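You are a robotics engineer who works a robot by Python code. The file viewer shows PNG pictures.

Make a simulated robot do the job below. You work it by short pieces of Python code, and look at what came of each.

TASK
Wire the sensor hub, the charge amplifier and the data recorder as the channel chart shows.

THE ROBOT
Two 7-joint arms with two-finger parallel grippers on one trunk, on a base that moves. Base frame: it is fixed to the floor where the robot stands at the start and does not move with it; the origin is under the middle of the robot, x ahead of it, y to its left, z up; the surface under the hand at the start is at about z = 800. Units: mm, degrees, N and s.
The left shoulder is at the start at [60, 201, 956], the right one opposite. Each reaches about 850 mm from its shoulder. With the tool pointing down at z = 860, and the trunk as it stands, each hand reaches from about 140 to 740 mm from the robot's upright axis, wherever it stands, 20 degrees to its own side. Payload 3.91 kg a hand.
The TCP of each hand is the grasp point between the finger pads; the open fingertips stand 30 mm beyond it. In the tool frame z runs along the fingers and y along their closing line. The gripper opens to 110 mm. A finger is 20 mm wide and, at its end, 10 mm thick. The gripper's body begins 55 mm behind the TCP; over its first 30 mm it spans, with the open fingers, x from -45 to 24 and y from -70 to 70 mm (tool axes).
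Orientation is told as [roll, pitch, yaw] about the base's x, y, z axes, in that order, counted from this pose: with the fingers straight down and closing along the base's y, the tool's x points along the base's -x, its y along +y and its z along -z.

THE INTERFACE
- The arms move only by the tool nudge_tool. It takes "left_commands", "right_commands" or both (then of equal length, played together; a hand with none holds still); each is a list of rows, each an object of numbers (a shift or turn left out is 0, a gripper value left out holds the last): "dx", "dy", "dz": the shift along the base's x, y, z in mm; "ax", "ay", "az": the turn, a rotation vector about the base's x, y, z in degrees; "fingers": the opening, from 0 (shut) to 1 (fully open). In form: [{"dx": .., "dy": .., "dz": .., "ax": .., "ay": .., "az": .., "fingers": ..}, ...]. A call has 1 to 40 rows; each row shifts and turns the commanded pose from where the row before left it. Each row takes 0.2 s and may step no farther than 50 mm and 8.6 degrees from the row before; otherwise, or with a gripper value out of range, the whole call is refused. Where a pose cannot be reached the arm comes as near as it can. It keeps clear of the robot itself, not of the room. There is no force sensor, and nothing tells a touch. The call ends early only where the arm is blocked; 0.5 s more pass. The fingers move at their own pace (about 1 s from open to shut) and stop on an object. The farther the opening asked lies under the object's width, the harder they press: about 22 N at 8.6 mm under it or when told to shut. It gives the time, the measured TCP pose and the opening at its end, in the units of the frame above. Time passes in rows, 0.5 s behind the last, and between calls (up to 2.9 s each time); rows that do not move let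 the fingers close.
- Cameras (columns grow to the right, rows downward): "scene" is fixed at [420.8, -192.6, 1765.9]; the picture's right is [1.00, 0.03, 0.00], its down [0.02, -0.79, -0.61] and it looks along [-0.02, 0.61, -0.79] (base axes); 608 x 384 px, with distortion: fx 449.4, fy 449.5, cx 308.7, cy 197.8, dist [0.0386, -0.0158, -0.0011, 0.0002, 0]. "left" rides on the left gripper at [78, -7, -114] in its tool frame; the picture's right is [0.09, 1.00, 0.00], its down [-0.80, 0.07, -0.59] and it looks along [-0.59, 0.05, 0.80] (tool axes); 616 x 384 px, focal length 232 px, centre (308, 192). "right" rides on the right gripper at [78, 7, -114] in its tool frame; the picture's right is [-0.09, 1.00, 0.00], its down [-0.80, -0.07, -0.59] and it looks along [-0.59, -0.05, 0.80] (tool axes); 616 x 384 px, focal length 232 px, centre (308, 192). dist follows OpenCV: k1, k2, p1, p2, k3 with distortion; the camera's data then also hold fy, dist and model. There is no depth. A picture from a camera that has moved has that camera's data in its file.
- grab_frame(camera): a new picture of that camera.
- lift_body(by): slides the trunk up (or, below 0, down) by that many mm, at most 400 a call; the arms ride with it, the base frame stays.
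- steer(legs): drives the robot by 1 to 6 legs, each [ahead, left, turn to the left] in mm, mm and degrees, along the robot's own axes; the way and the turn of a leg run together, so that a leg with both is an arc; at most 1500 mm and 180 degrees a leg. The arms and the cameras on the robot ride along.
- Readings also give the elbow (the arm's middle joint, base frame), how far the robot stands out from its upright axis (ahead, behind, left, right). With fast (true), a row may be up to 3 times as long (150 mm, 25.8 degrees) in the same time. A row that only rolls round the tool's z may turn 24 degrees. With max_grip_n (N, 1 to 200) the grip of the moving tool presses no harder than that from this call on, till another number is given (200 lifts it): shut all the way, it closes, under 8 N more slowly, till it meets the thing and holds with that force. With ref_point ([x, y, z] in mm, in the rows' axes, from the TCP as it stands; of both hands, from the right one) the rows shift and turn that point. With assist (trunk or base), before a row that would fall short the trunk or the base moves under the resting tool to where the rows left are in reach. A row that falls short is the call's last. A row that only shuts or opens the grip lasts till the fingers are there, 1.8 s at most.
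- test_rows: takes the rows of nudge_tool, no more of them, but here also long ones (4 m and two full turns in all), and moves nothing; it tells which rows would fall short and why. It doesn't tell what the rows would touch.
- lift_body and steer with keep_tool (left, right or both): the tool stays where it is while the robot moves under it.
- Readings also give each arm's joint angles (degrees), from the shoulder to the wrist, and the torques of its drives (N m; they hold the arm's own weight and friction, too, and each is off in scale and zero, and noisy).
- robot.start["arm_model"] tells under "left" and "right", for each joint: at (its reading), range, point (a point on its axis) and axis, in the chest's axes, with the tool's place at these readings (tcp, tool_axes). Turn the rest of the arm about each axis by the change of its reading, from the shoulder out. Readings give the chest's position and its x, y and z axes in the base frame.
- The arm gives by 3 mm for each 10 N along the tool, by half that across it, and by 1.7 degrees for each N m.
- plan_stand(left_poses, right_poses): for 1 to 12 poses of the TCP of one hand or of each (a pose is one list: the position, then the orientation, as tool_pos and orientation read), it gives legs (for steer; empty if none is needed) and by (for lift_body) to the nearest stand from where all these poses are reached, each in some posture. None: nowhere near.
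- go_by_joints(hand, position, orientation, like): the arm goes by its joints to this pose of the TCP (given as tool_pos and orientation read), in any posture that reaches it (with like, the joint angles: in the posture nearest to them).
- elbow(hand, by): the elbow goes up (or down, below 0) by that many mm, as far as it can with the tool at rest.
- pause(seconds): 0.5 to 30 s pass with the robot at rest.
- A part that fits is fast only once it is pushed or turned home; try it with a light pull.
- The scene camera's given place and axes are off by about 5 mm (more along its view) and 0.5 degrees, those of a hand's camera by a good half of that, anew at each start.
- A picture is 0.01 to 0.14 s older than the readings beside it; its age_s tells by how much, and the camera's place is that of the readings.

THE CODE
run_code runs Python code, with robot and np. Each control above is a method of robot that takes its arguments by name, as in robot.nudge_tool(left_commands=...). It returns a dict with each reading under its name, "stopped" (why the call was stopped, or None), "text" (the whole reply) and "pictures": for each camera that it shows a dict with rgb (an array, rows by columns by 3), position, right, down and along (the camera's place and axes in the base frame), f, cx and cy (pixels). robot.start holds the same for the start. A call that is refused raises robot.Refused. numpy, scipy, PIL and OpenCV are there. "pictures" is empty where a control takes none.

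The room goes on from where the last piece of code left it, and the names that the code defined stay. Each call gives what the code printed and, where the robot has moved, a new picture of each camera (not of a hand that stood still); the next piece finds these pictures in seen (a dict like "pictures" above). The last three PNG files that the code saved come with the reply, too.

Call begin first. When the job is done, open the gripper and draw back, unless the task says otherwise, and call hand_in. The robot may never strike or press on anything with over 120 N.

Request:
begin()

```text
The code runs in /workdir/runs/start0.
time_s: 0.0
left_tool_pos: [66.0, 484.5, 1089.0]
left_orientation: [0.0, -0.1, 0.0]
left_width: 110.1
left_joint angles: [59.3, -26.6, -13.1, 94.5, -11.9, 92.1, -74.6]
left_joint torques: [0.84, -3.3, 1.17, -5.04, -0.04, 0.1, 0.05]
left_elbow: [-17.7, 180.8, 1285.2]
right_tool_pos: [372.7, 49.2, 1128.9]
right_orientation: [0.0, 0.0, 0.0]
right_width: 109.9
right_joint angles: [-51.6, 30.0, -3.8, 64.3, -11.5, 100.6, 47.3]
right_joint torques: [-3.28, -11.38, 0.79, -6.4, 0.08, 0.13, -0.02]
right_elbow: [167.3, -177.5, 1277.9]
trunk travel left (down, up): [-400.0, 190.0]
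robot x, y, heading: [-4.7, 1.9, 0.0]
stands out: [426.0, 287.0, 554.0, 298.0]
chest position: [-0.2, 0.0, 956.0]
chest axes: [[1.0, 0.0, -0.0007], [0.0, 1.0, -0.0009], [0.0007, 0.0009, 1.0]]
at 0 s; pictures: scene, right, left
```

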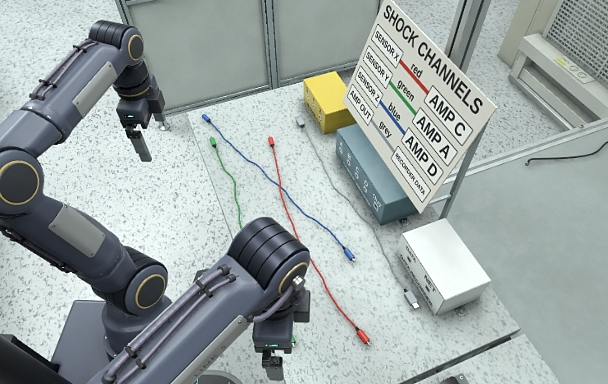

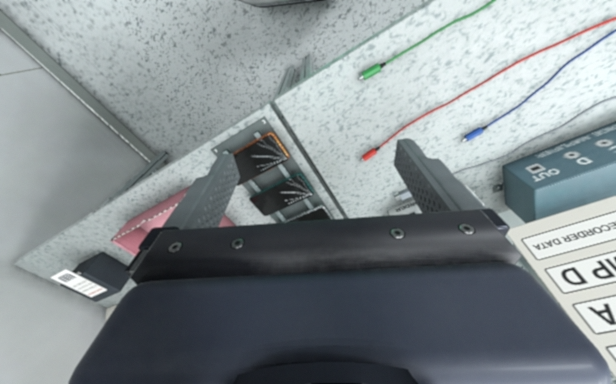

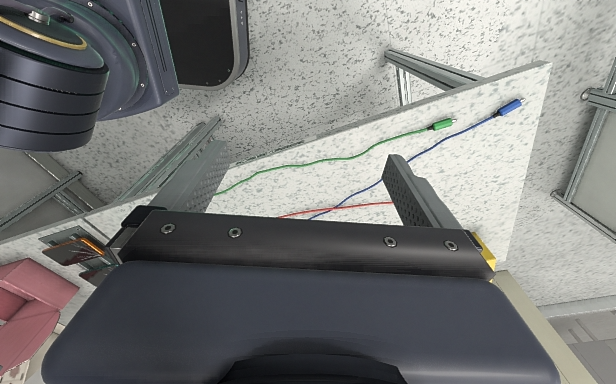

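```python
import cv2, json
from PIL import Image
s=robot.start
for k,v in s.items():
    if k not in('pictures','text'): print(k, v)
for k,p in s['pictures'].items():
    print(k,{a:(b if a!='rgb' else b.shape) for a,b in p.items()})
def save(img,name,sc=1,box=None):
    if box is not None:
        img=img[box[1]:box[3],box[0]:box[2]]
    if sc!=1: img=cv2.resize(img,None,fx=sc,fy=sc,interpolation=cv2.INTER_CUBIC)
    Image.fromarray(img).save(name)
save(s['pictures']['scene']['rgb'],'a.png',3,(170,0,530,384))
```

```text
stopped None
time_s 0.0
left_tool_pos [66.0, 484.5, 1089.0]
left_orientation [0.0, -0.1, 0.0]
left_width 110.1
left_joint angles [59.3, -26.6, -13.1, 94.5, -11.9, 92.1, -74.6]
left_joint torques [0.84, -3.3, 1.17, -5.04, -0.04, 0.1, 0.05]
left_elbow [-17.7, 180.8, 1285.2]
right_tool_pos [372.7, 49.2, 1128.9]
right_orientation [0.0, 0.0, 0.0]
right_width 109.9
right_joint angles [-51.6, 30.0, -3.8, 64.3, -11.5, 100.6, 47.3]
right_joint torques [-3.28, -11.38, 0.79, -6.4, 0.08, 0.13, -0.02]
right_elbow [167.3, -177.5, 1277.9]
trunk travel left (down, up) [-400.0, 190.0]
robot x, y, heading [-4.7, 1.9, 0.0]
stands out [426.0, 287.0, 554.0, 298.0]
chest position [-0.2, 0.0, 956.0]
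chest axes [[1.0, 0.0, -0.0007], [0.0, 1.0, -0.0009], [0.0007, 0.0009, 1.0]]
arm_model {'left': {'at': [59.3, -26.57, -13.14, 94.46, -11.9, 92.1, -74.55], 'range': [[-129.0, 129.0], [-84.0, 118.0], [-147.0, 147.0], [2.0, 152.0], [-164.0, 164.0], [-115.0, 115.0], [-172.0, 172.0]], 'point': [[59.5, 145.5, -150.8], [59.4, 200.6, 0.4], [36.2, 195.0, 99.0], [-18.0, 181.9, 328.9], [8.6, 278.0, 332.7], [65.0, 482.4, 340.7], [65.1, 482.4, 270.7]], 'axis': [[-0.0006, 0.3421, 0.9397], [-0.8598, 0.4797, -0.1752], [0.2289, 0.0554, -0.9719], [-0.941, 0.2681, -0.2064], [-0.2662, -0.9632, -0.0376], [-0.9639, 0.2664, -0.0004], [-0.0006, -0.0009, 1.0]], 'slides': [False, False, False, False, False, False, False], 'tcp': [65.2, 482.6, 135.7], 'tool_axes': [[-1.0, 0.0, -0.0006], [0.0, 1.0, 0.0009], [0.0006, 0.0009, -1.0]]}, 'right': {'at': [-51.56, 29.99, -3.83, 64.34, -11.54, 100.63, 47.32], 'range': [[-129.0, 129.0], [-84.0, 118.0], [-147.0, 147.0], [2.0, 152.0], [-164.0, 164.0], [-115.0, 115.0], [-172.0, 172.0]], 'point': [[59.5, -146.9, -151.0], [59.4, -202.2, 0.1], [90.8, -195.1, 96.2], [164.2, -178.6, 320.6], [230.7, -106.5, 339.1], [372.0, 46.8, 378.5], [372.0, 46.9, 308.5]], 'axis': [[0.0006, 0.3437, -0.9391], [-0.7834, 0.5839, 0.2132], [0.3101, 0.0699, 0.9481], [-0.7456, 0.6366, 0.1969], [0.666, 0.7225, 0.1857], [-0.7354, 0.6777, 0.0004], [0.0005, 0.0011, -1.0]], 'slides': [False, False, False, False, False, False, False], 'tcp': [372.1, 47.0, 173.5], 'tool_axes': [[-1.0, -0.0002, -0.0005], [-0.0002, 1.0, 0.0011], [0.0005, 0.0011, -1.0]]}}
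scene {'position': array([ 420.8, -192.6, 1765.9]), 'right': array([0.9996, 0.0274, 0.    ]), 'down': array([ 0.0218, -0.7937, -0.6079]), 'along': array([-0.0167,  0.6076, -0.794 ]), 'f': 449.4, 'cx': 308.7, 'cy': 197.8, 'fy': 449.5, 'dist': array([ 0.0386, -0.0158, -0.0011,  0.0002,  0.    ]), 'model': 'radial', 'age_s': 0.045, 'rgb': (384, 608, 3)}
right {'position': array([ 294.9,   55.6, 1242.8]), 'right': array([8.89e-02, 9.96e-01, 6.00e-04]), 'down': array([ 0.8013, -0.0718,  0.594 ]), 'along': array([ 0.5918, -0.0523, -0.8044]), 'f': 231.5, 'cx': 308.0, 'cy': 192.0, 'age_s': 0.026, 'rgb': (384, 616, 3)}
left {'position': array([ -12.3,  478.1, 1203.7]), 'right': array([-8.790e-02,  9.961e-01,  3.000e-04]), 'down': array([0.8011, 0.0704, 0.5943]), 'along': array([ 0.592 ,  0.0525, -0.8042]), 'f': 231.5, 'cx': 308.0, 'cy': 192.0, 'age_s': 0.047, 'rgb': (384, 616, 3)}
at 0 s; pictures: a.png
```

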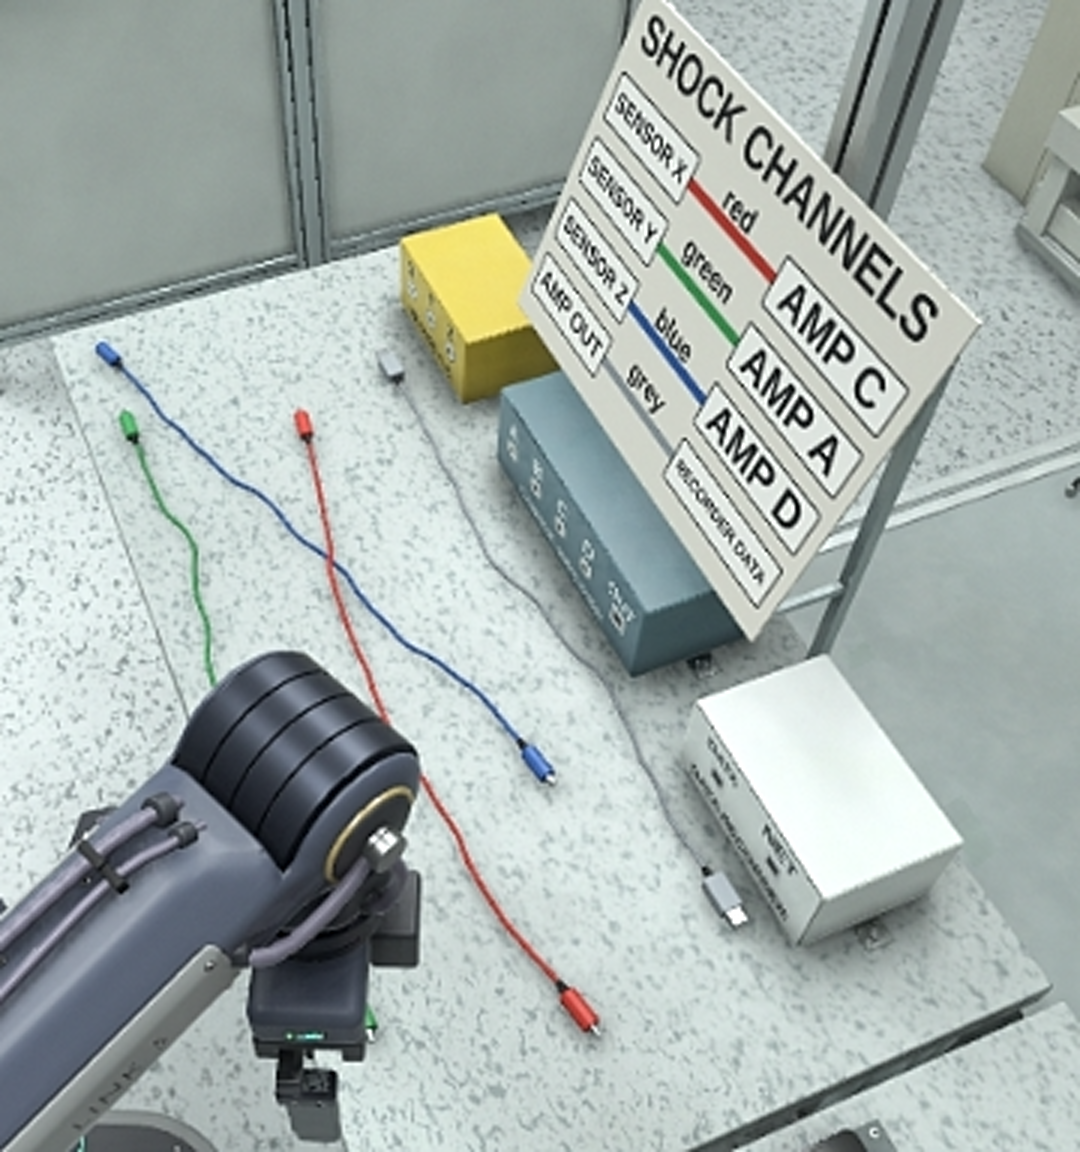

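```python
from scipy.spatial.transform import Rotation as Rot
def ray(p,u,v):
    if 'dist' in p:
        K=np.array([[p['f'],0,p['cx']],[0,p.get('fy',p['f']),p['cy']],[0,0,1]])
        x,y=cv2.undistortPoints(np.array([[[u,v]]],float),K,np.array(p['dist']))[0,0]
    else:
        x=(u-p['cx'])/p['f'];y=(v-p['cy'])/p['f']
    d=np.array(p['along'])+x*np.array(p['right'])+y*np.array(p['down'])
    return np.array(p['position'],float),d/np.linalg.norm(d)
def onz(p,u,v,z):
    o,d=ray(p,u,v); return o+d*(z-o[2])/d[2]
def proj(p,X):
    X=np.atleast_2d(np.array(X,float))-p['position']
    c=np.stack([X@p['right'],X@p['down'],X@p['along']],1)
    if 'dist' in p:
        K=np.array([[p['f'],0,p['cx']],[0,p.get('fy',p['f']),p['cy']],[0,0,1]])
        return cv2.projectPoints(c,np.zeros(3),np.zeros(3),K,np.array(p['dist']))[0][:,0]
    return np.stack([p['cx']+p['f']*c[:,0]/c[:,2],p['cy']+p['f']*c[:,1]/c[:,2]],1)
def tri(obs):
    A=np.zeros((3,3));b=np.zeros(3);R=[]
    for p,u,v in obs:
        o,d=ray(p,u,v);M=np.eye(3)-np.outer(d,d);A+=M;b+=M@o;R.append((o,M))
    X=np.linalg.solve(A,b)
    return X,[round(float(np.linalg.norm(M@(X-o))),2) for o,M in R]
np.set_printoptions(precision=1,suppress=True)
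S0=s['pictures']['scene'];R0=s['pictures']['right'];L0=s['pictures']['left']
def c(u,v): return (170+(u+.5)/3-.5,(v+.5)/3-.5)
for n,(u,v) in dict(blue1=(108,354),green1=(128,425),red1=(303,425),grey1=(390,365),blue2=(537,763),red2=(578,1008),grey2=(720,895),
   tabA=(52,340),tabB=(340,1130),tabC=(1048,990),hubFR=(463,402),hubFL=(402,300),ampFL=(500,465),ampFR=(632,675),recFR=(797,945),recFL=(685,755)).items():
    print(n,onz(S0,*c(u,v),800))
print(tri([(S0,*c(108,354)),(L0,511,107)]))
print(tri([(S0,*c(128,425)),(L0,442,124)]))
print(tri([(S0,*c(537,763)),(R0,474,133)]))
print(tri([(S0,*c(578,1008)),(R0,370,154)]))
print(onz(R0,371,72,805))
save(R0['rgb'],'a.png',2)
save(S0['rgb'],'b.png',2)
```

```text
blue1 [ 70.3 852.5 800. ]
green1 [107.  750.8 800. ]
red1 [280.9 756.  800. ]
grey1 [364.2 844.7 800. ]
blue2 [503.9 374.6 800. ]
red2 [528.1 170.3 800. ]
grey2 [641.2 262.  800. ]
tabA [  8.3 871.8 800. ]
tabB [360.1  80.2 800. ]
tabC [871.4 194.9 800. ]
hubFR [440.2 792.8 800. ]
hubFL [373.2 946.3 800. ]
ampFL [476.8 707.2 800. ]
ampFR [588.  464.1 800. ]
recFR [694.1 223.4 800. ]
recFL [626.1 385.7 800. ]
(array([ 74.6, 830.8, 812.1]), [6.04, 6.04])
(array([111.7, 724.3, 818.8]), [6.41, 6.41])
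(array([504.3, 373.2, 799.3]), [1.58, 1.58])
(array([526.4, 164.6, 812.4]), [1.01, 1.01])
[373.9 156.4 805. ]
at 0 s; pictures: a.png, b.png
```

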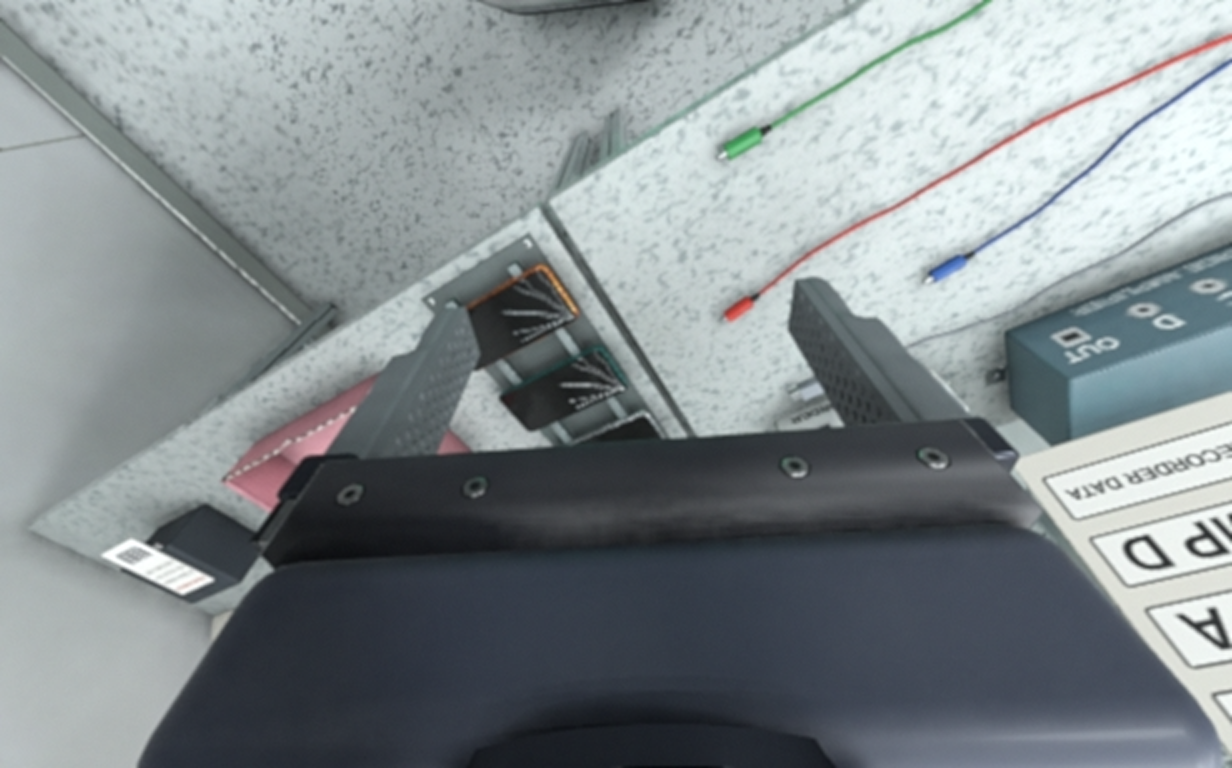

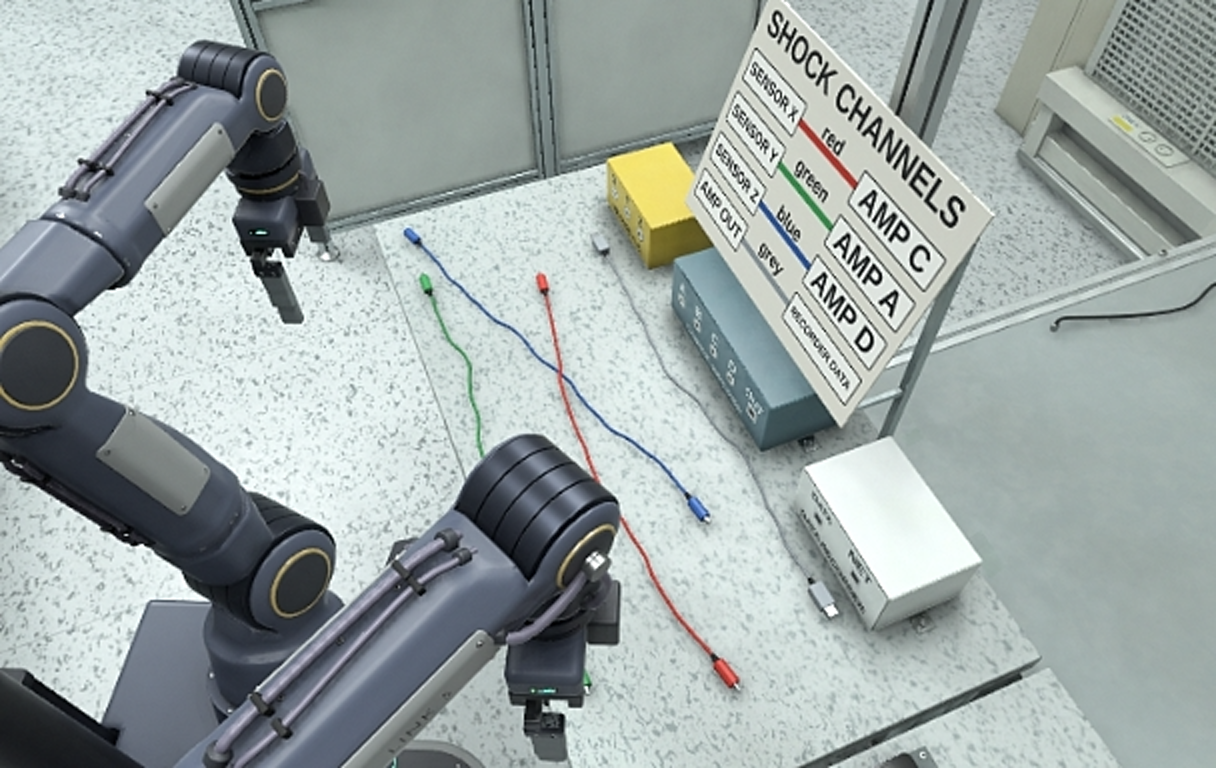

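```python
TH=np.radians(24.0)
Rt=np.array([[np.cos(TH),-np.sin(TH),0],[np.sin(TH),np.cos(TH),0],[0,0,1]])
def T(X): return np.array(X,float)@Rt      # base -> table
def B(X): return Rt@np.array(X,float)      # table -> base
X,e=tri([(S0,*c(750,640)),(R0,508,230)]);print('chart LR',T(X),e)
X,e=tri([(S0,*c(640,612)),(R0,535,189)]);print('amp top FR',T(X),e)
X,e=tri([(S0,*c(632,675)),(R0,503,165)]);print('amp bot FR',T(X),e)
X,e=tri([(S0,*c(619,620)),(R0,535,169)]);print('amp out',T(X),e)
X,e=tri([(S0,*c(586,568)),(R0,571,155)]);print('amp D',T(X),e)
X,e=tri([(S0,*c(52,340)),(L0,550,62)]);print('tab corner',T(X),e)
print(T(onz(R0,272,103,800)))
for uv in [(248,60),(240,78),(225,88),(180,88),(247,0)]:
    print([onz(L0,*uv,z) for z in (100,200,300)])
save(L0['rgb'],'a.png',2)
```

```text
chart LR [772.4 113.4 920.8] [0.68, 0.68]
amp top FR [720.6 182.7 891.6] [3.09, 3.09]
amp bot FR [728.4 186.4 793.7] [1.66, 1.66]
amp out [724.8 215.6 840.1] [1.18, 1.18]
amp D [726.2 279.3 836.5] [1.39, 1.39]
tab corner [358.2 785.6 798.3] [7.24, 7.24]
[ 366.4 -186.6  800. ]
[array([140.2, 240.8, 100. ]), array([126.4, 262.3, 200. ]), array([112.6, 283.8, 300. ])]
[array([212.4, 201.6, 100. ]), array([192. , 226.7, 200. ]), array([171.7, 251.7, 300. ])]
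[array([259.3, 131.7, 100. ]), array([234.7, 163.1, 200. ]), array([210.1, 194.4, 300. ])]
[array([276.9, -67.8, 100. ]), array([250.7, -18.3, 200. ]), array([224.5,  31.1, 300. ])]
[array([-54.2, 249.8, 100. ]), array([-50.4, 270.5, 200. ]), array([-46.6, 291.1, 300. ])]
at 0 s; pictures: a.png
```

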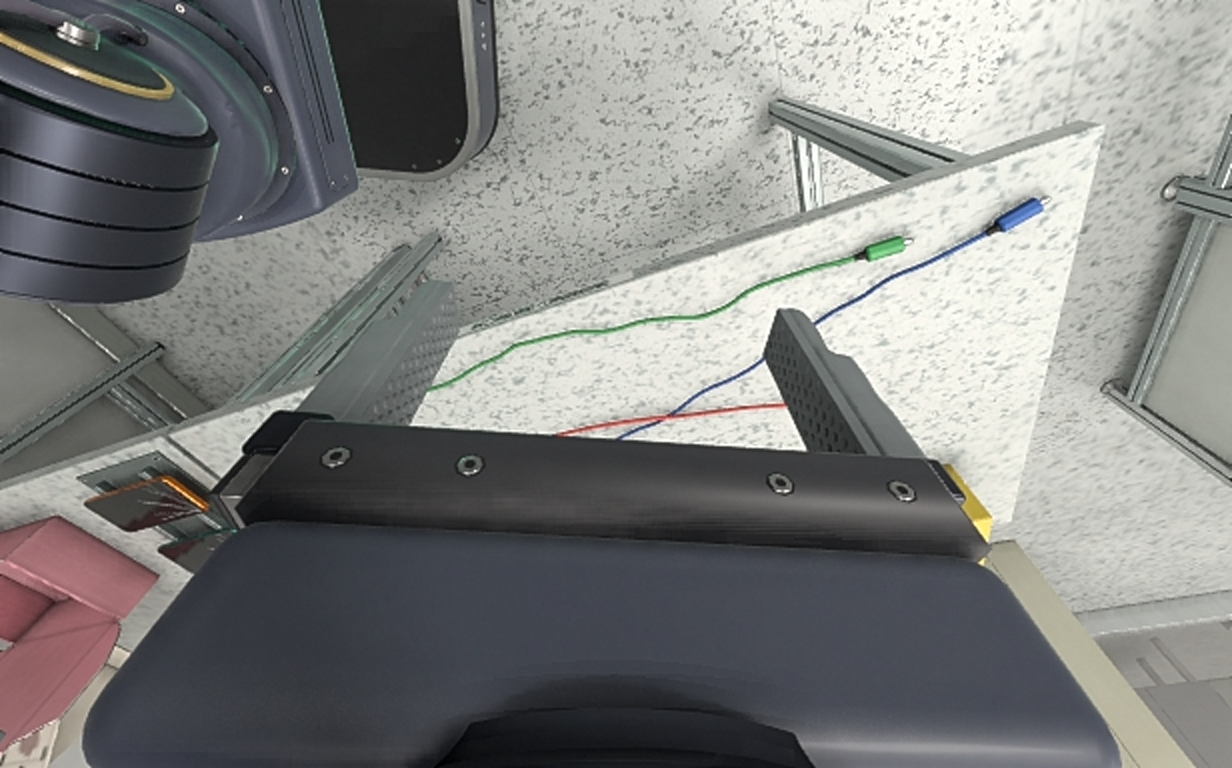

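```python
print(T(onz(L0,586,93,0)),T(onz(L0,553,193,150)),T(onz(L0,386,55,0)))
r=robot.steer(legs=[[0,0,24],[40,296,0]])
print(r['text'])
```

```text
[ 896.6 1641.7    0. ] [1378.9 1502.9  150. ] [414. 734.   0.]
time_s: 3.6
left_tool_pos: [-224.9, 760.7, 1090.4]
left_orientation: [-0.1, 0.1, 24.2]
left_width: 110.1
left_joint angles: [59.3, -26.5, -13.2, 94.4, -11.9, 92.1, -74.6]
left_joint torques: [0.49, -3.13, 0.97, -4.9, -0.04, 0.1, 0.03]
left_elbow: [-179.4, 449.7, 1284.9]
right_tool_pos: [234.2, 488.1, 1129.2]
right_orientation: [-0.1, 0.1, 24.2]
right_width: 109.9
right_joint angles: [-51.5, 30.1, -3.8, 64.2, -11.5, 100.7, 47.3]
right_joint torques: [-3.53, -11.28, 0.97, -6.57, 0.05, 0.16, -0.02]
right_elbow: [140.7, 197.4, 1275.4]
trunk travel left (down, up): [-400.0, 190.0]
robot x, y, heading: [-82.9, 290.4, 24.3]
stands out: [427.0, 287.0, 555.0, 297.0]
chest position: [-85.7, 291.5, 955.2]
chest axes: [[0.9119, 0.4105, -0.0007], [-0.4105, 0.9119, -0.0011], [0.0002, 0.0013, 1.0]]
at 4 s; pictures: scene, right, left
```

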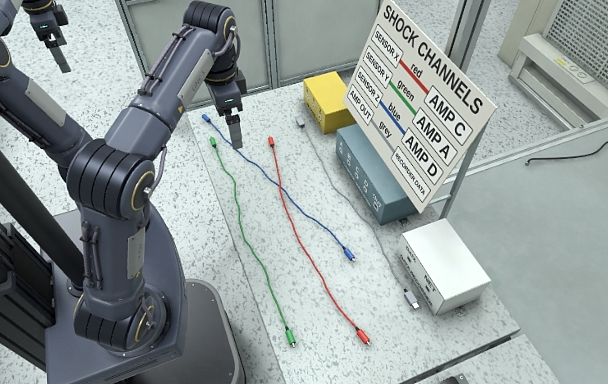

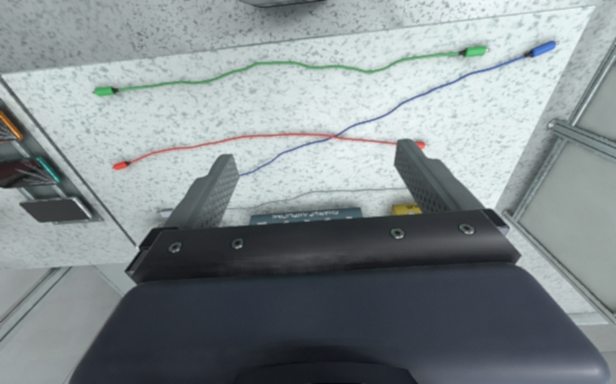

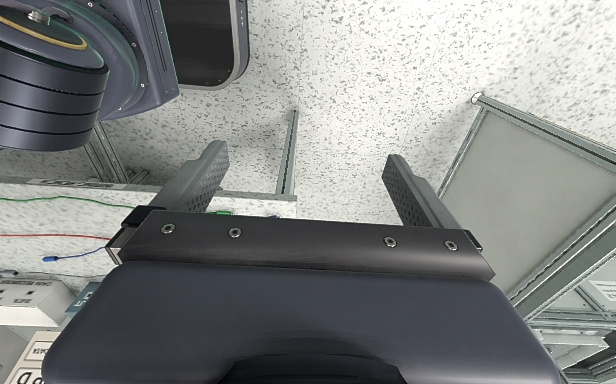

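```python
Rref=np.diag([-1.,1,-1])
ST=dict(r)
def upd(r):
    for k,v in r.items():
        if k not in('pictures','text'): ST[k]=v
    return r
def Rori(o): return Rot.from_euler('xyz',o,degrees=True).as_matrix()@Rref
def ori(R): return Rot.from_matrix(R@Rref.T).as_euler('xyz',degrees=True)
def RT(tilt,yaw,roll=0): # table-frame tool rotation; tilt>0: fingers lean forward
    return Rot.from_euler('xyz',[roll,-tilt,yaw],degrees=True).as_matrix()@Rref
def pose(h): return T(ST[h+'_tool_pos']), Rt.T@Rori(ST[h+'_orientation'])
def show(h):
    p,R=pose(h);o=ori(R)
    print(h,'uvz',np.round(p,1),'tilt %.1f yaw %.1f roll %.1f'%(-o[1],o[2],o[0]),'w',ST[h+'_width'],'q',ST[h+'_joint angles'],'stop',ST.get('stopped'))
def rows_between(p0,R0_,p1,R1_,step=30,astep=7,fingers=None,n=None):
    d=B(np.array(p1,float)-p0); rv=Rt@Rot.from_matrix(R1_@R0_.T).as_rotvec(degrees=True)
    if n is None: n=int(max(1,np.ceil(np.linalg.norm(d)/step),np.ceil(np.linalg.norm(rv)/astep)))
    row=dict(dx=d[0]/n,dy=d[1]/n,dz=d[2]/n,ax=rv[0]/n,ay=rv[1]/n,az=rv[2]/n)
    row={k:float(v) for k,v in row.items()}
    if fingers is not None: row['fingers']=float(fingers)
    return [dict(row) for _ in range(n)]
def path(h,wps,step=30,astep=7,fingers=None):
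    p,R=pose(h);rows=[]
    for w in wps:
        p1=np.array(w[0],float) if w[0] is not None else p; R1=w[1] if w[1] is not None else R
        rows+=rows_between(p,R,p1,R1,step,astep,fingers);p,R=p1,R1
    return rows
def run(h,rows,**kw):
    for i in range(0,len(rows),40):
        r=upd(robot.nudge_tool(**{h+'_commands':rows[i:i+40]},**kw))
        if r['stopped']:
            print('STOPPED',r['stopped']);break
    return r
def mv(h,p=None,R=None,step=30,astep=7,fingers=None,**kw):
    r=run(h,path(h,[(p,R)],step,astep,fingers),**kw);show(h);return r
def test(h,wps):
    r=robot.test_rows(**{h+'_commands':path(h,wps,45,8)[:40]});print(r['text']);return r
def grab(cam):
    return robot.grab_frame(camera=cam)['pictures'][cam]
show('left');show('right')
test('right',[((520,100,1000),RT(30,0)),((620,60,900),RT(35,0))])
test('left',[((520,640,1000),RT(30,0)),((620,628,900),RT(35,0))])
```

```text
left uvz [ 103.9  786.4 1090.4] tilt -0.1 yaw 0.2 roll -0.1 w 110.1 q [59.3, -26.5, -13.2, 94.4, -11.9, 92.1, -74.6] stop None
right uvz [ 412.5  350.6 1129.2] tilt -0.1 yaw 0.2 roll -0.1 w 109.9 q [-51.5, 30.1, -3.8, 64.2, -11.5, 100.7, 47.3] stop None
every row is in reach
every row is in reach
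at 4 s; pictures: scene
```

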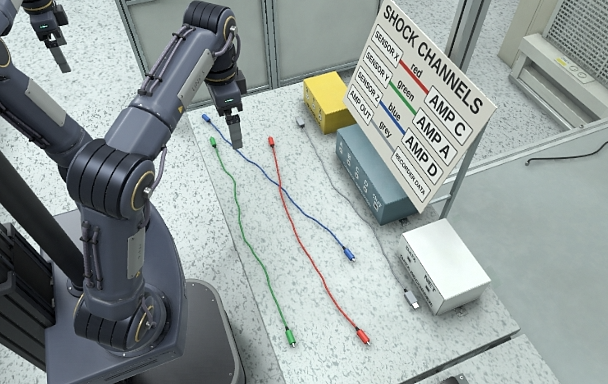

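```python
run('right',path('right',[((520,100,1000),RT(30,0)),((620,30,900),RT(40,0))]));show('right')
run('left',path('left',[((480,660,1020),RT(30,0)),((620,628,900),RT(40,0))]));show('left')
```

```text
right uvz [619.9  27.8 897. ] tilt 39.8 yaw -0.2 roll 0.3 w 109.9 q [-8.3, 25.5, -16.9, 102.7, -26.3, 11.8, 12.5] stop None
left uvz [617.5 626.6 900.2] tilt 40.0 yaw 0.2 roll -0.2 w 110.1 q [31.1, 25.2, 25.1, 99.9, -55.3, 20.8, 26.6] stop None
at 13 s; pictures: scene, right, left
```

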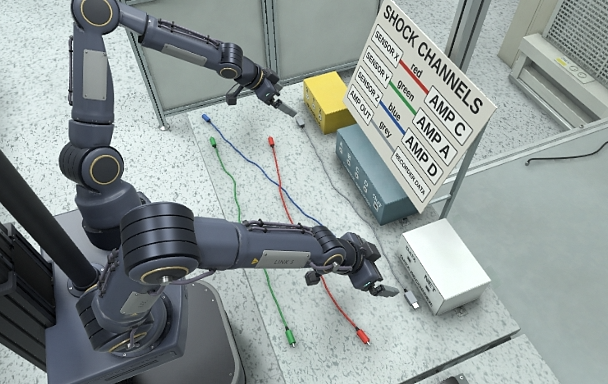

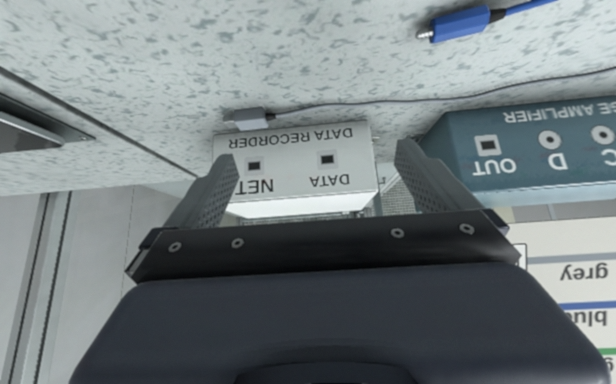

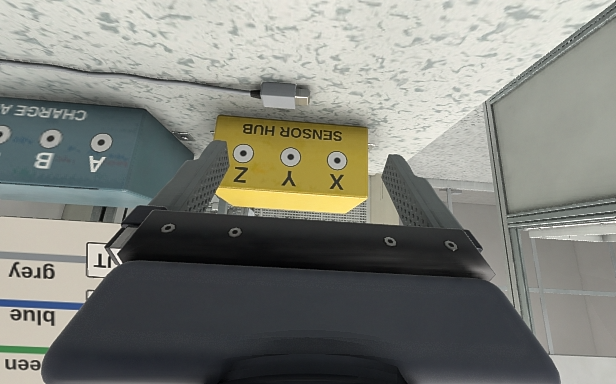

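```python
V={}
V['L1']=seen['left'];V['R1']=seen['right']
def up(p,name,sc,box):
    # upright (rotated 180) enlarged crop
    img=p['rgb'][box[1]:box[3],box[0]:box[2]]
    img=cv2.resize(img,None,fx=sc,fy=sc,interpolation=cv2.INTER_CUBIC)
    Image.fromarray(img).save(name)
def zoom(p,name,box,sc=None,marks=(),tick=10,gain=None):
    x0,y0,x1,y1=[int(round(b)) for b in box]
    H,W=p['rgb'].shape[:2];x0=max(0,x0);y0=max(0,y0);x1=min(W,x1);y1=min(H,y1)
    if sc is None: sc=int(min(1200//(x1-x0),1000//(y1-y0)))
    img=p['rgb'][y0:y1,x0:x1]
    if gain: img=(255*(img/255.)**(1/gain)).astype(np.uint8)
    img=cv2.resize(img,None,fx=sc,fy=sc,interpolation=cv2.INTER_CUBIC)
    img=np.ascontiguousarray(img)
    f=lambda u,v:(int(round((u-x0+.5)*sc-.5)),int(round((v-y0+.5)*sc-.5)))
    for u in range(-(-x0//tick)*tick,x1,tick):
        a=f(u,y0)[0];cv2.line(img,(a,0),(a,8),(255,0,255),1);cv2.putText(img,str(u),(a-12,20),0,0.38,(255,0,255),1,cv2.LINE_AA)
    for v in range(-(-y0//tick)*tick,y1,tick):
        a=f(x0,v)[1];cv2.line(img,(0,a),(8,a),(255,0,255),1);cv2.putText(img,str(v),(10,a+4),0,0.38,(255,0,255),1,cv2.LINE_AA)
    for m in marks:
        cv2.drawMarker(img,f(m[0],m[1]),(255,0,0) if len(m)<3 else m[2],cv2.MARKER_CROSS,9,1)
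    if name: Image.fromarray(img).save(name)
    return img
zoom(V['L1'],'a.png',(200,70,380,215))
zoom(V['R1'],'b.png',(205,95,385,215))
zoom(V['R1'],'c.png',(400,0,616,200))
```

```text
at 13 s; pictures: a.png, b.png, c.png
```

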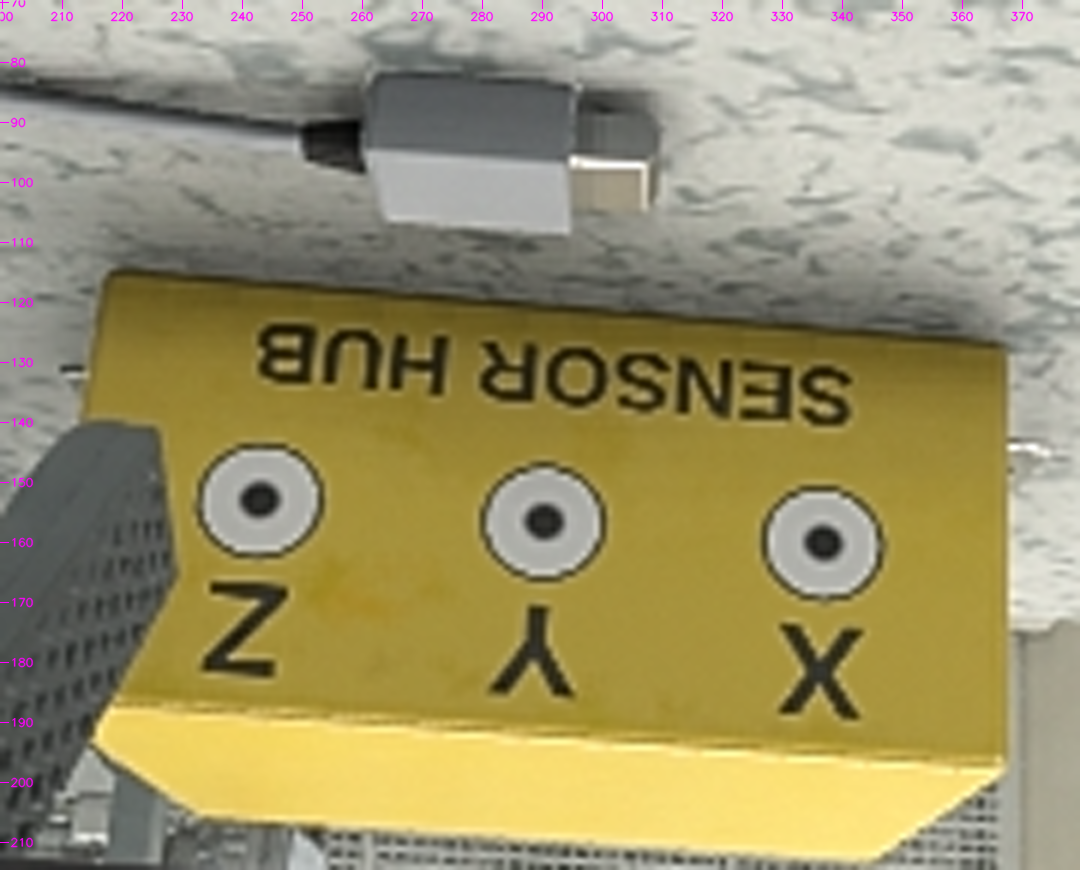

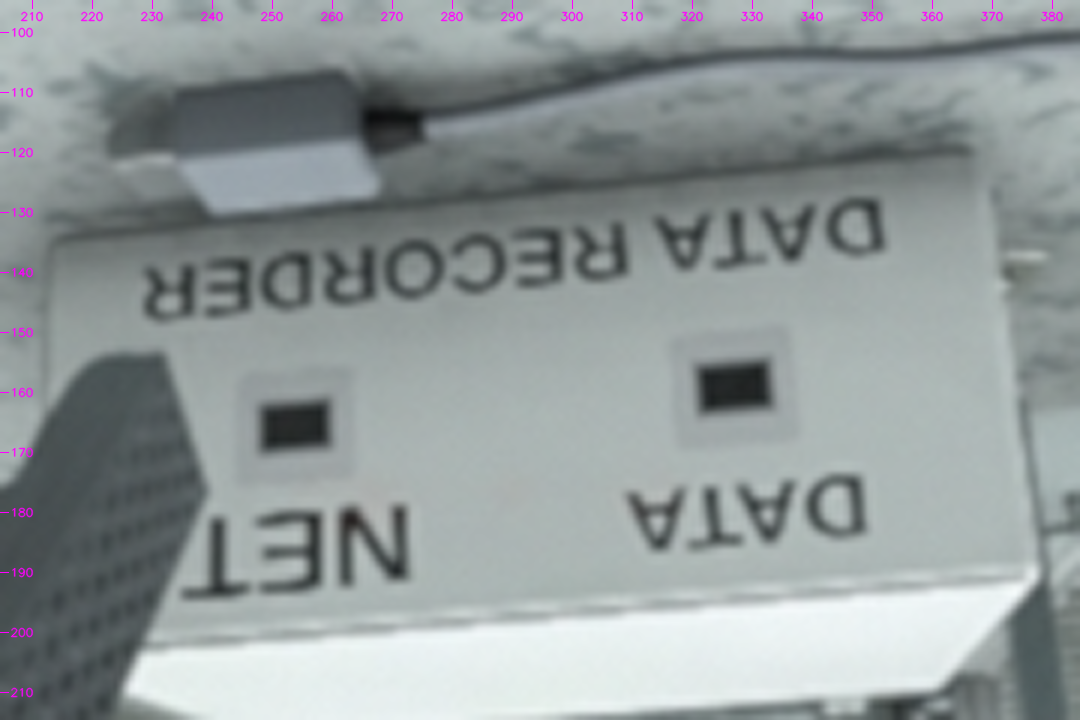

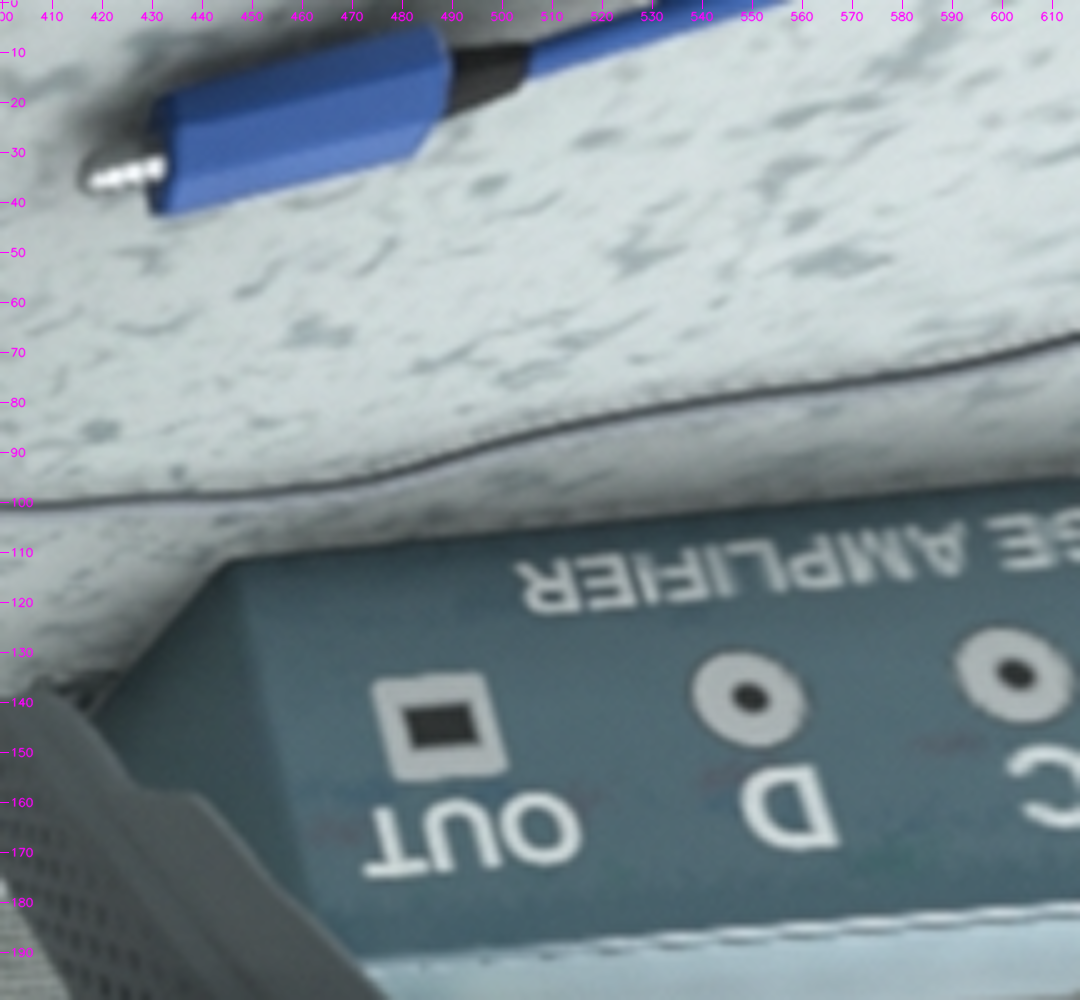

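```python
VW=[]
def snap(h,tag=''):
    g=robot.grab_frame(camera=h); p=g['pictures'][h]
    upd(g)
    d=dict(p); d['h']=h; d['tp'],d['tR']=pose(h); d['tag']=tag; d['q']=ST[h+'_joint angles']
    return d
g=robot.grab_frame(camera='left');print(g.keys());print(g['text'])
lv=[((620,628,900),RT(40,0)),((650,600,880),RT(25,0)),((640,560,890),RT(30,25)),((640,670,890),RT(35,-25)),((600,560,930),RT(25,0,15)),
    ((640,500,880),RT(40,-10,-15)),((640,420,890),RT(30,0)),((600,430,900),RT(35,-30)),((650,340,885),RT(25,-10))]
for p,R in lv:
    mv('left',p,R); robot.pause(seconds=0.5); VW.append(snap('left'))
def sheet(vs,name,cols=3,box=(0,0,616,240),sc=0.66):
    ims=[cv2.resize(v['rgb'][box[1]:box[3],box[0]:box[2]],None,fx=sc,fy=sc,interpolation=cv2.INTER_AREA if sc<1 else cv2.INTER_CUBIC) for v in vs]
    while len(ims)%cols: ims.append(np.zeros_like(ims[0]))
    Image.fromarray(np.vstack([np.hstack(ims[i:i+cols]) for i in range(0,len(ims),cols)])).save(name)
sheet(VW,'a.png',2,sc=1)
```

```text
dict_keys(['stopped', 'text', 'taken', 'pictures'])
taken
left uvz [621.7 627.7 900.9] tilt 40.1 yaw 0.3 roll -0.2 w 110.1 q [31.4, 25.6, 25.4, 99.2, -54.9, 21.1, 26.0] stop None
left uvz [649.  601.2 878.9] tilt 24.7 yaw -0.1 roll 0.1 w 110.1 q [24.8, 36.5, 28.0, 83.2, -48.1, 44.6, 19.4] stop None
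left uvz [641.3 560.6 891.5] tilt 30.4 yaw 25.1 roll -0.2 w 110.1 q [6.9, 34.0, 14.6, 90.1, -63.1, 45.0, 65.5] stop None
left uvz [637.4 669.1 890.8] tilt 34.8 yaw -25.7 roll 0.5 w 110.1 q [51.7, 39.3, 49.8, 81.5, -35.3, 42.0, -28.2] stop None
left uvz [600.1 562.  927.4] tilt 24.9 yaw 0.2 roll 15.0 w 110.1 q [10.5, 27.9, 23.0, 94.3, -62.9, 54.9, 43.4] stop None
left uvz [642.7 497.4 881.3] tilt 40.2 yaw -9.7 roll -15.1 w 110.1 q [36.1, 39.8, 45.0, 95.6, -47.8, 24.3, 10.1] stop None
left uvz [641.8 422.  888.8] tilt 30.0 yaw 0.0 roll -0.3 w 110.1 q [-1.6, 38.8, 19.0, 90.2, -60.6, 41.6, 51.8] stop None
left uvz [599.2 432.2 899.7] tilt 34.9 yaw -30.4 roll 0.2 w 110.1 q [19.3, 32.2, 35.9, 101.3, -50.2, 29.8, 11.3] stop None
left uvz [647.6 336.5 887.5] tilt 25.2 yaw -9.7 roll 0.2 w 110.1 q [-7.7, 47.3, 22.9, 79.8, -55.5, 49.5, 42.5] stop None
at 30 s; pictures: scene, left, a.png
```

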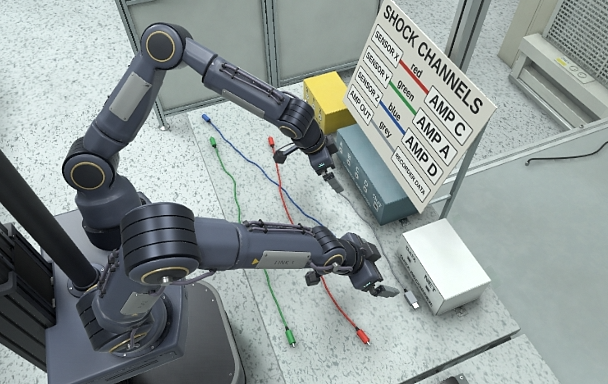

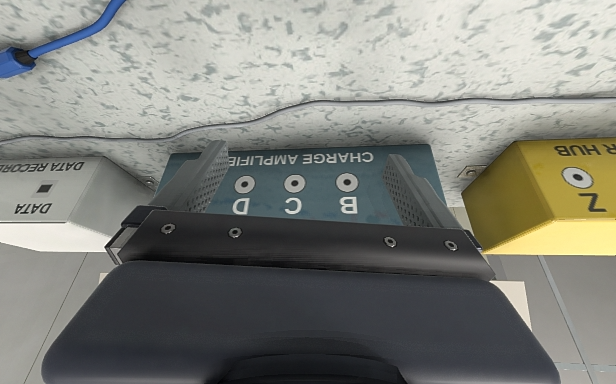

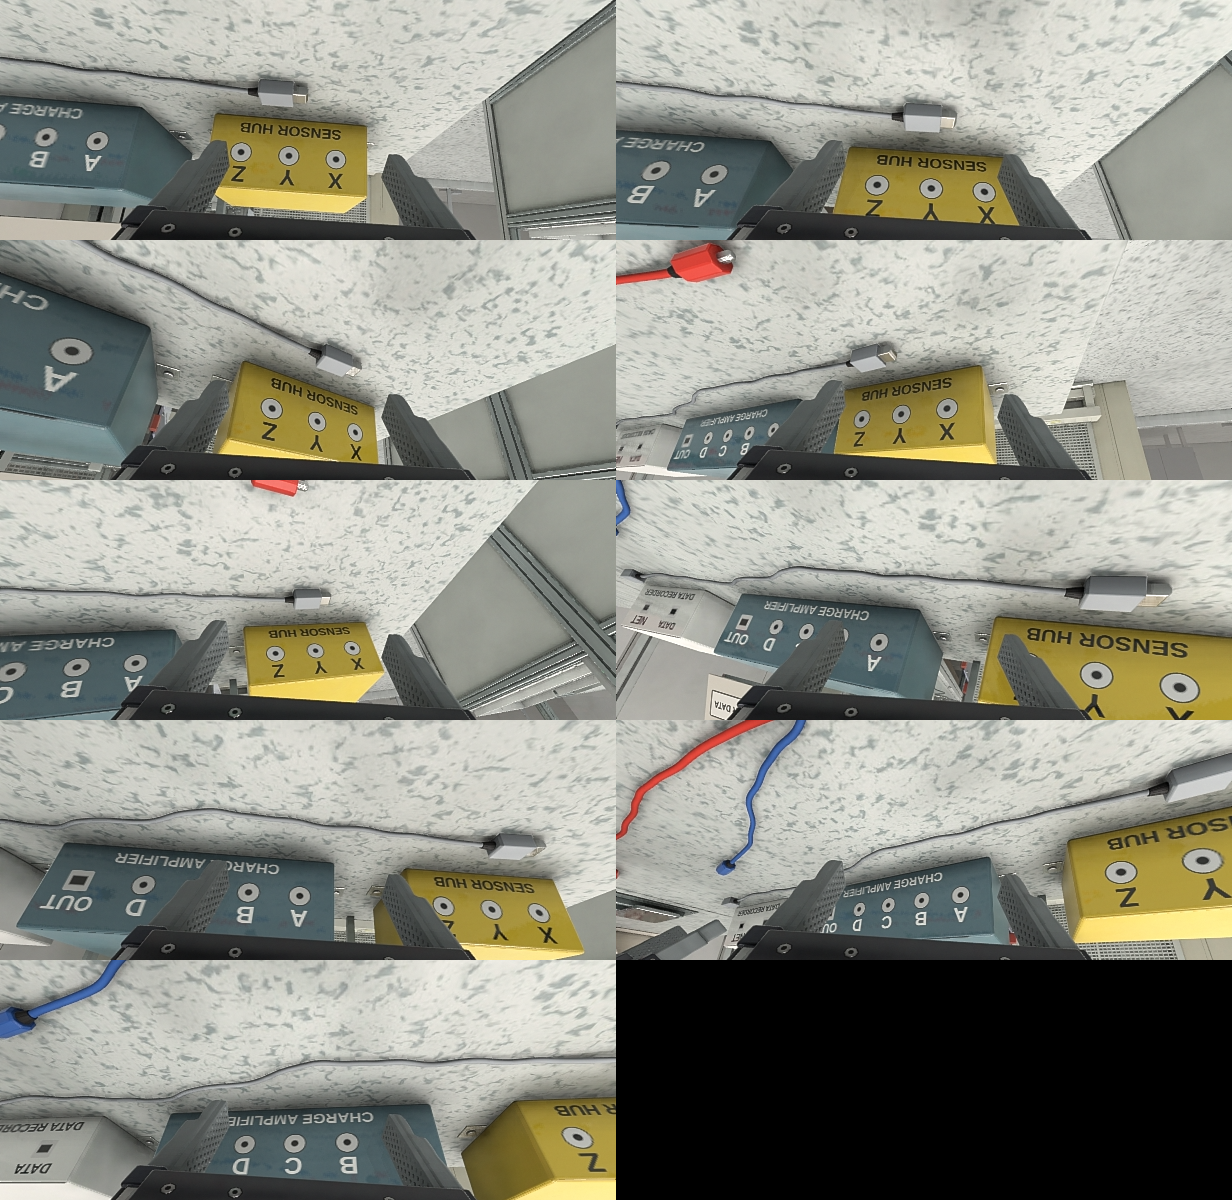

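```python
mv('left',(540,640,980),RT(25,0))
rv=[((620,30,900),RT(40,0)),((650,100,885),RT(25,0)),((630,130,890),RT(32,25)),((630,130,895),RT(32,-25)),((620,200,915),RT(25,0,-15)),
    ((645,240,880),RT(38,5,15)),((645,300,885),RT(27,10)),((610,330,900),RT(35,30)),((600,220,900),RT(35,-15))]
for p,R in rv:
    mv('right',p,R); upd(robot.pause(seconds=0.5)); VW.append(snap('right'))
sheet(VW[9:],'a.png',2,sc=1)
```

```text
left uvz [540.8 641.9 975.2] tilt 24.9 yaw -0.1 roll -0.2 w 110.1 q [32.9, 11.3, 27.0, 96.6, -26.6, 47.7, 1.1] stop None
right uvz [621.8  30.1 901.1] tilt 40.2 yaw -0.0 roll -0.0 w 109.9 q [-9.2, 25.1, -17.7, 102.8, -26.7, 11.7, 13.0] stop None
right uvz [648.5  99.9 885.3] tilt 24.9 yaw -0.0 roll 0.2 w 109.9 q [-13.9, 36.3, -13.6, 86.2, -21.2, 35.6, 15.3] stop None
right uvz [631.4 129.9 890.2] tilt 32.3 yaw 25.4 roll -0.5 w 109.9 q [-0.6, 31.4, 3.4, 94.0, -18.1, 26.8, -13.0] stop None
right uvz [628.4 131.8 895.5] tilt 32.0 yaw -25.1 roll 0.1 w 109.9 q [-40.9, 41.8, -39.3, 92.4, -24.3, 31.6, 53.2] stop None
right uvz [620.  200.6 914.9] tilt 25.2 yaw -0.0 roll -15.2 w 109.9 q [-44.1, 44.6, -32.1, 84.5, -27.3, 46.8, 38.9] stop None
right uvz [646.6 240.2 880.6] tilt 37.8 yaw 5.0 roll 14.9 w 109.9 q [-15.9, 38.6, -3.8, 94.7, -17.7, 13.0, 13.5] stop None
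right uvz [644.3 301.4 885.5] tilt 27.2 yaw 10.2 roll -0.2 w 109.9 q [-35.2, 48.4, -16.6, 79.7, -20.3, 35.9, 26.2] stop None
right uvz [610.2 328.7 899. ] tilt 35.0 yaw 30.0 roll 0.1 w 109.9 q [-30.5, 40.9, -6.9, 91.3, -23.1, 22.8, 10.5] stop None
right uvz [598.8 219.7 900.2] tilt 35.1 yaw -15.1 roll -0.2 w 109.9 q [-55.6, 44.7, -44.2, 97.8, -21.9, 26.7, 53.7] stop None
at 50 s; pictures: scene, right, left, a.png
```

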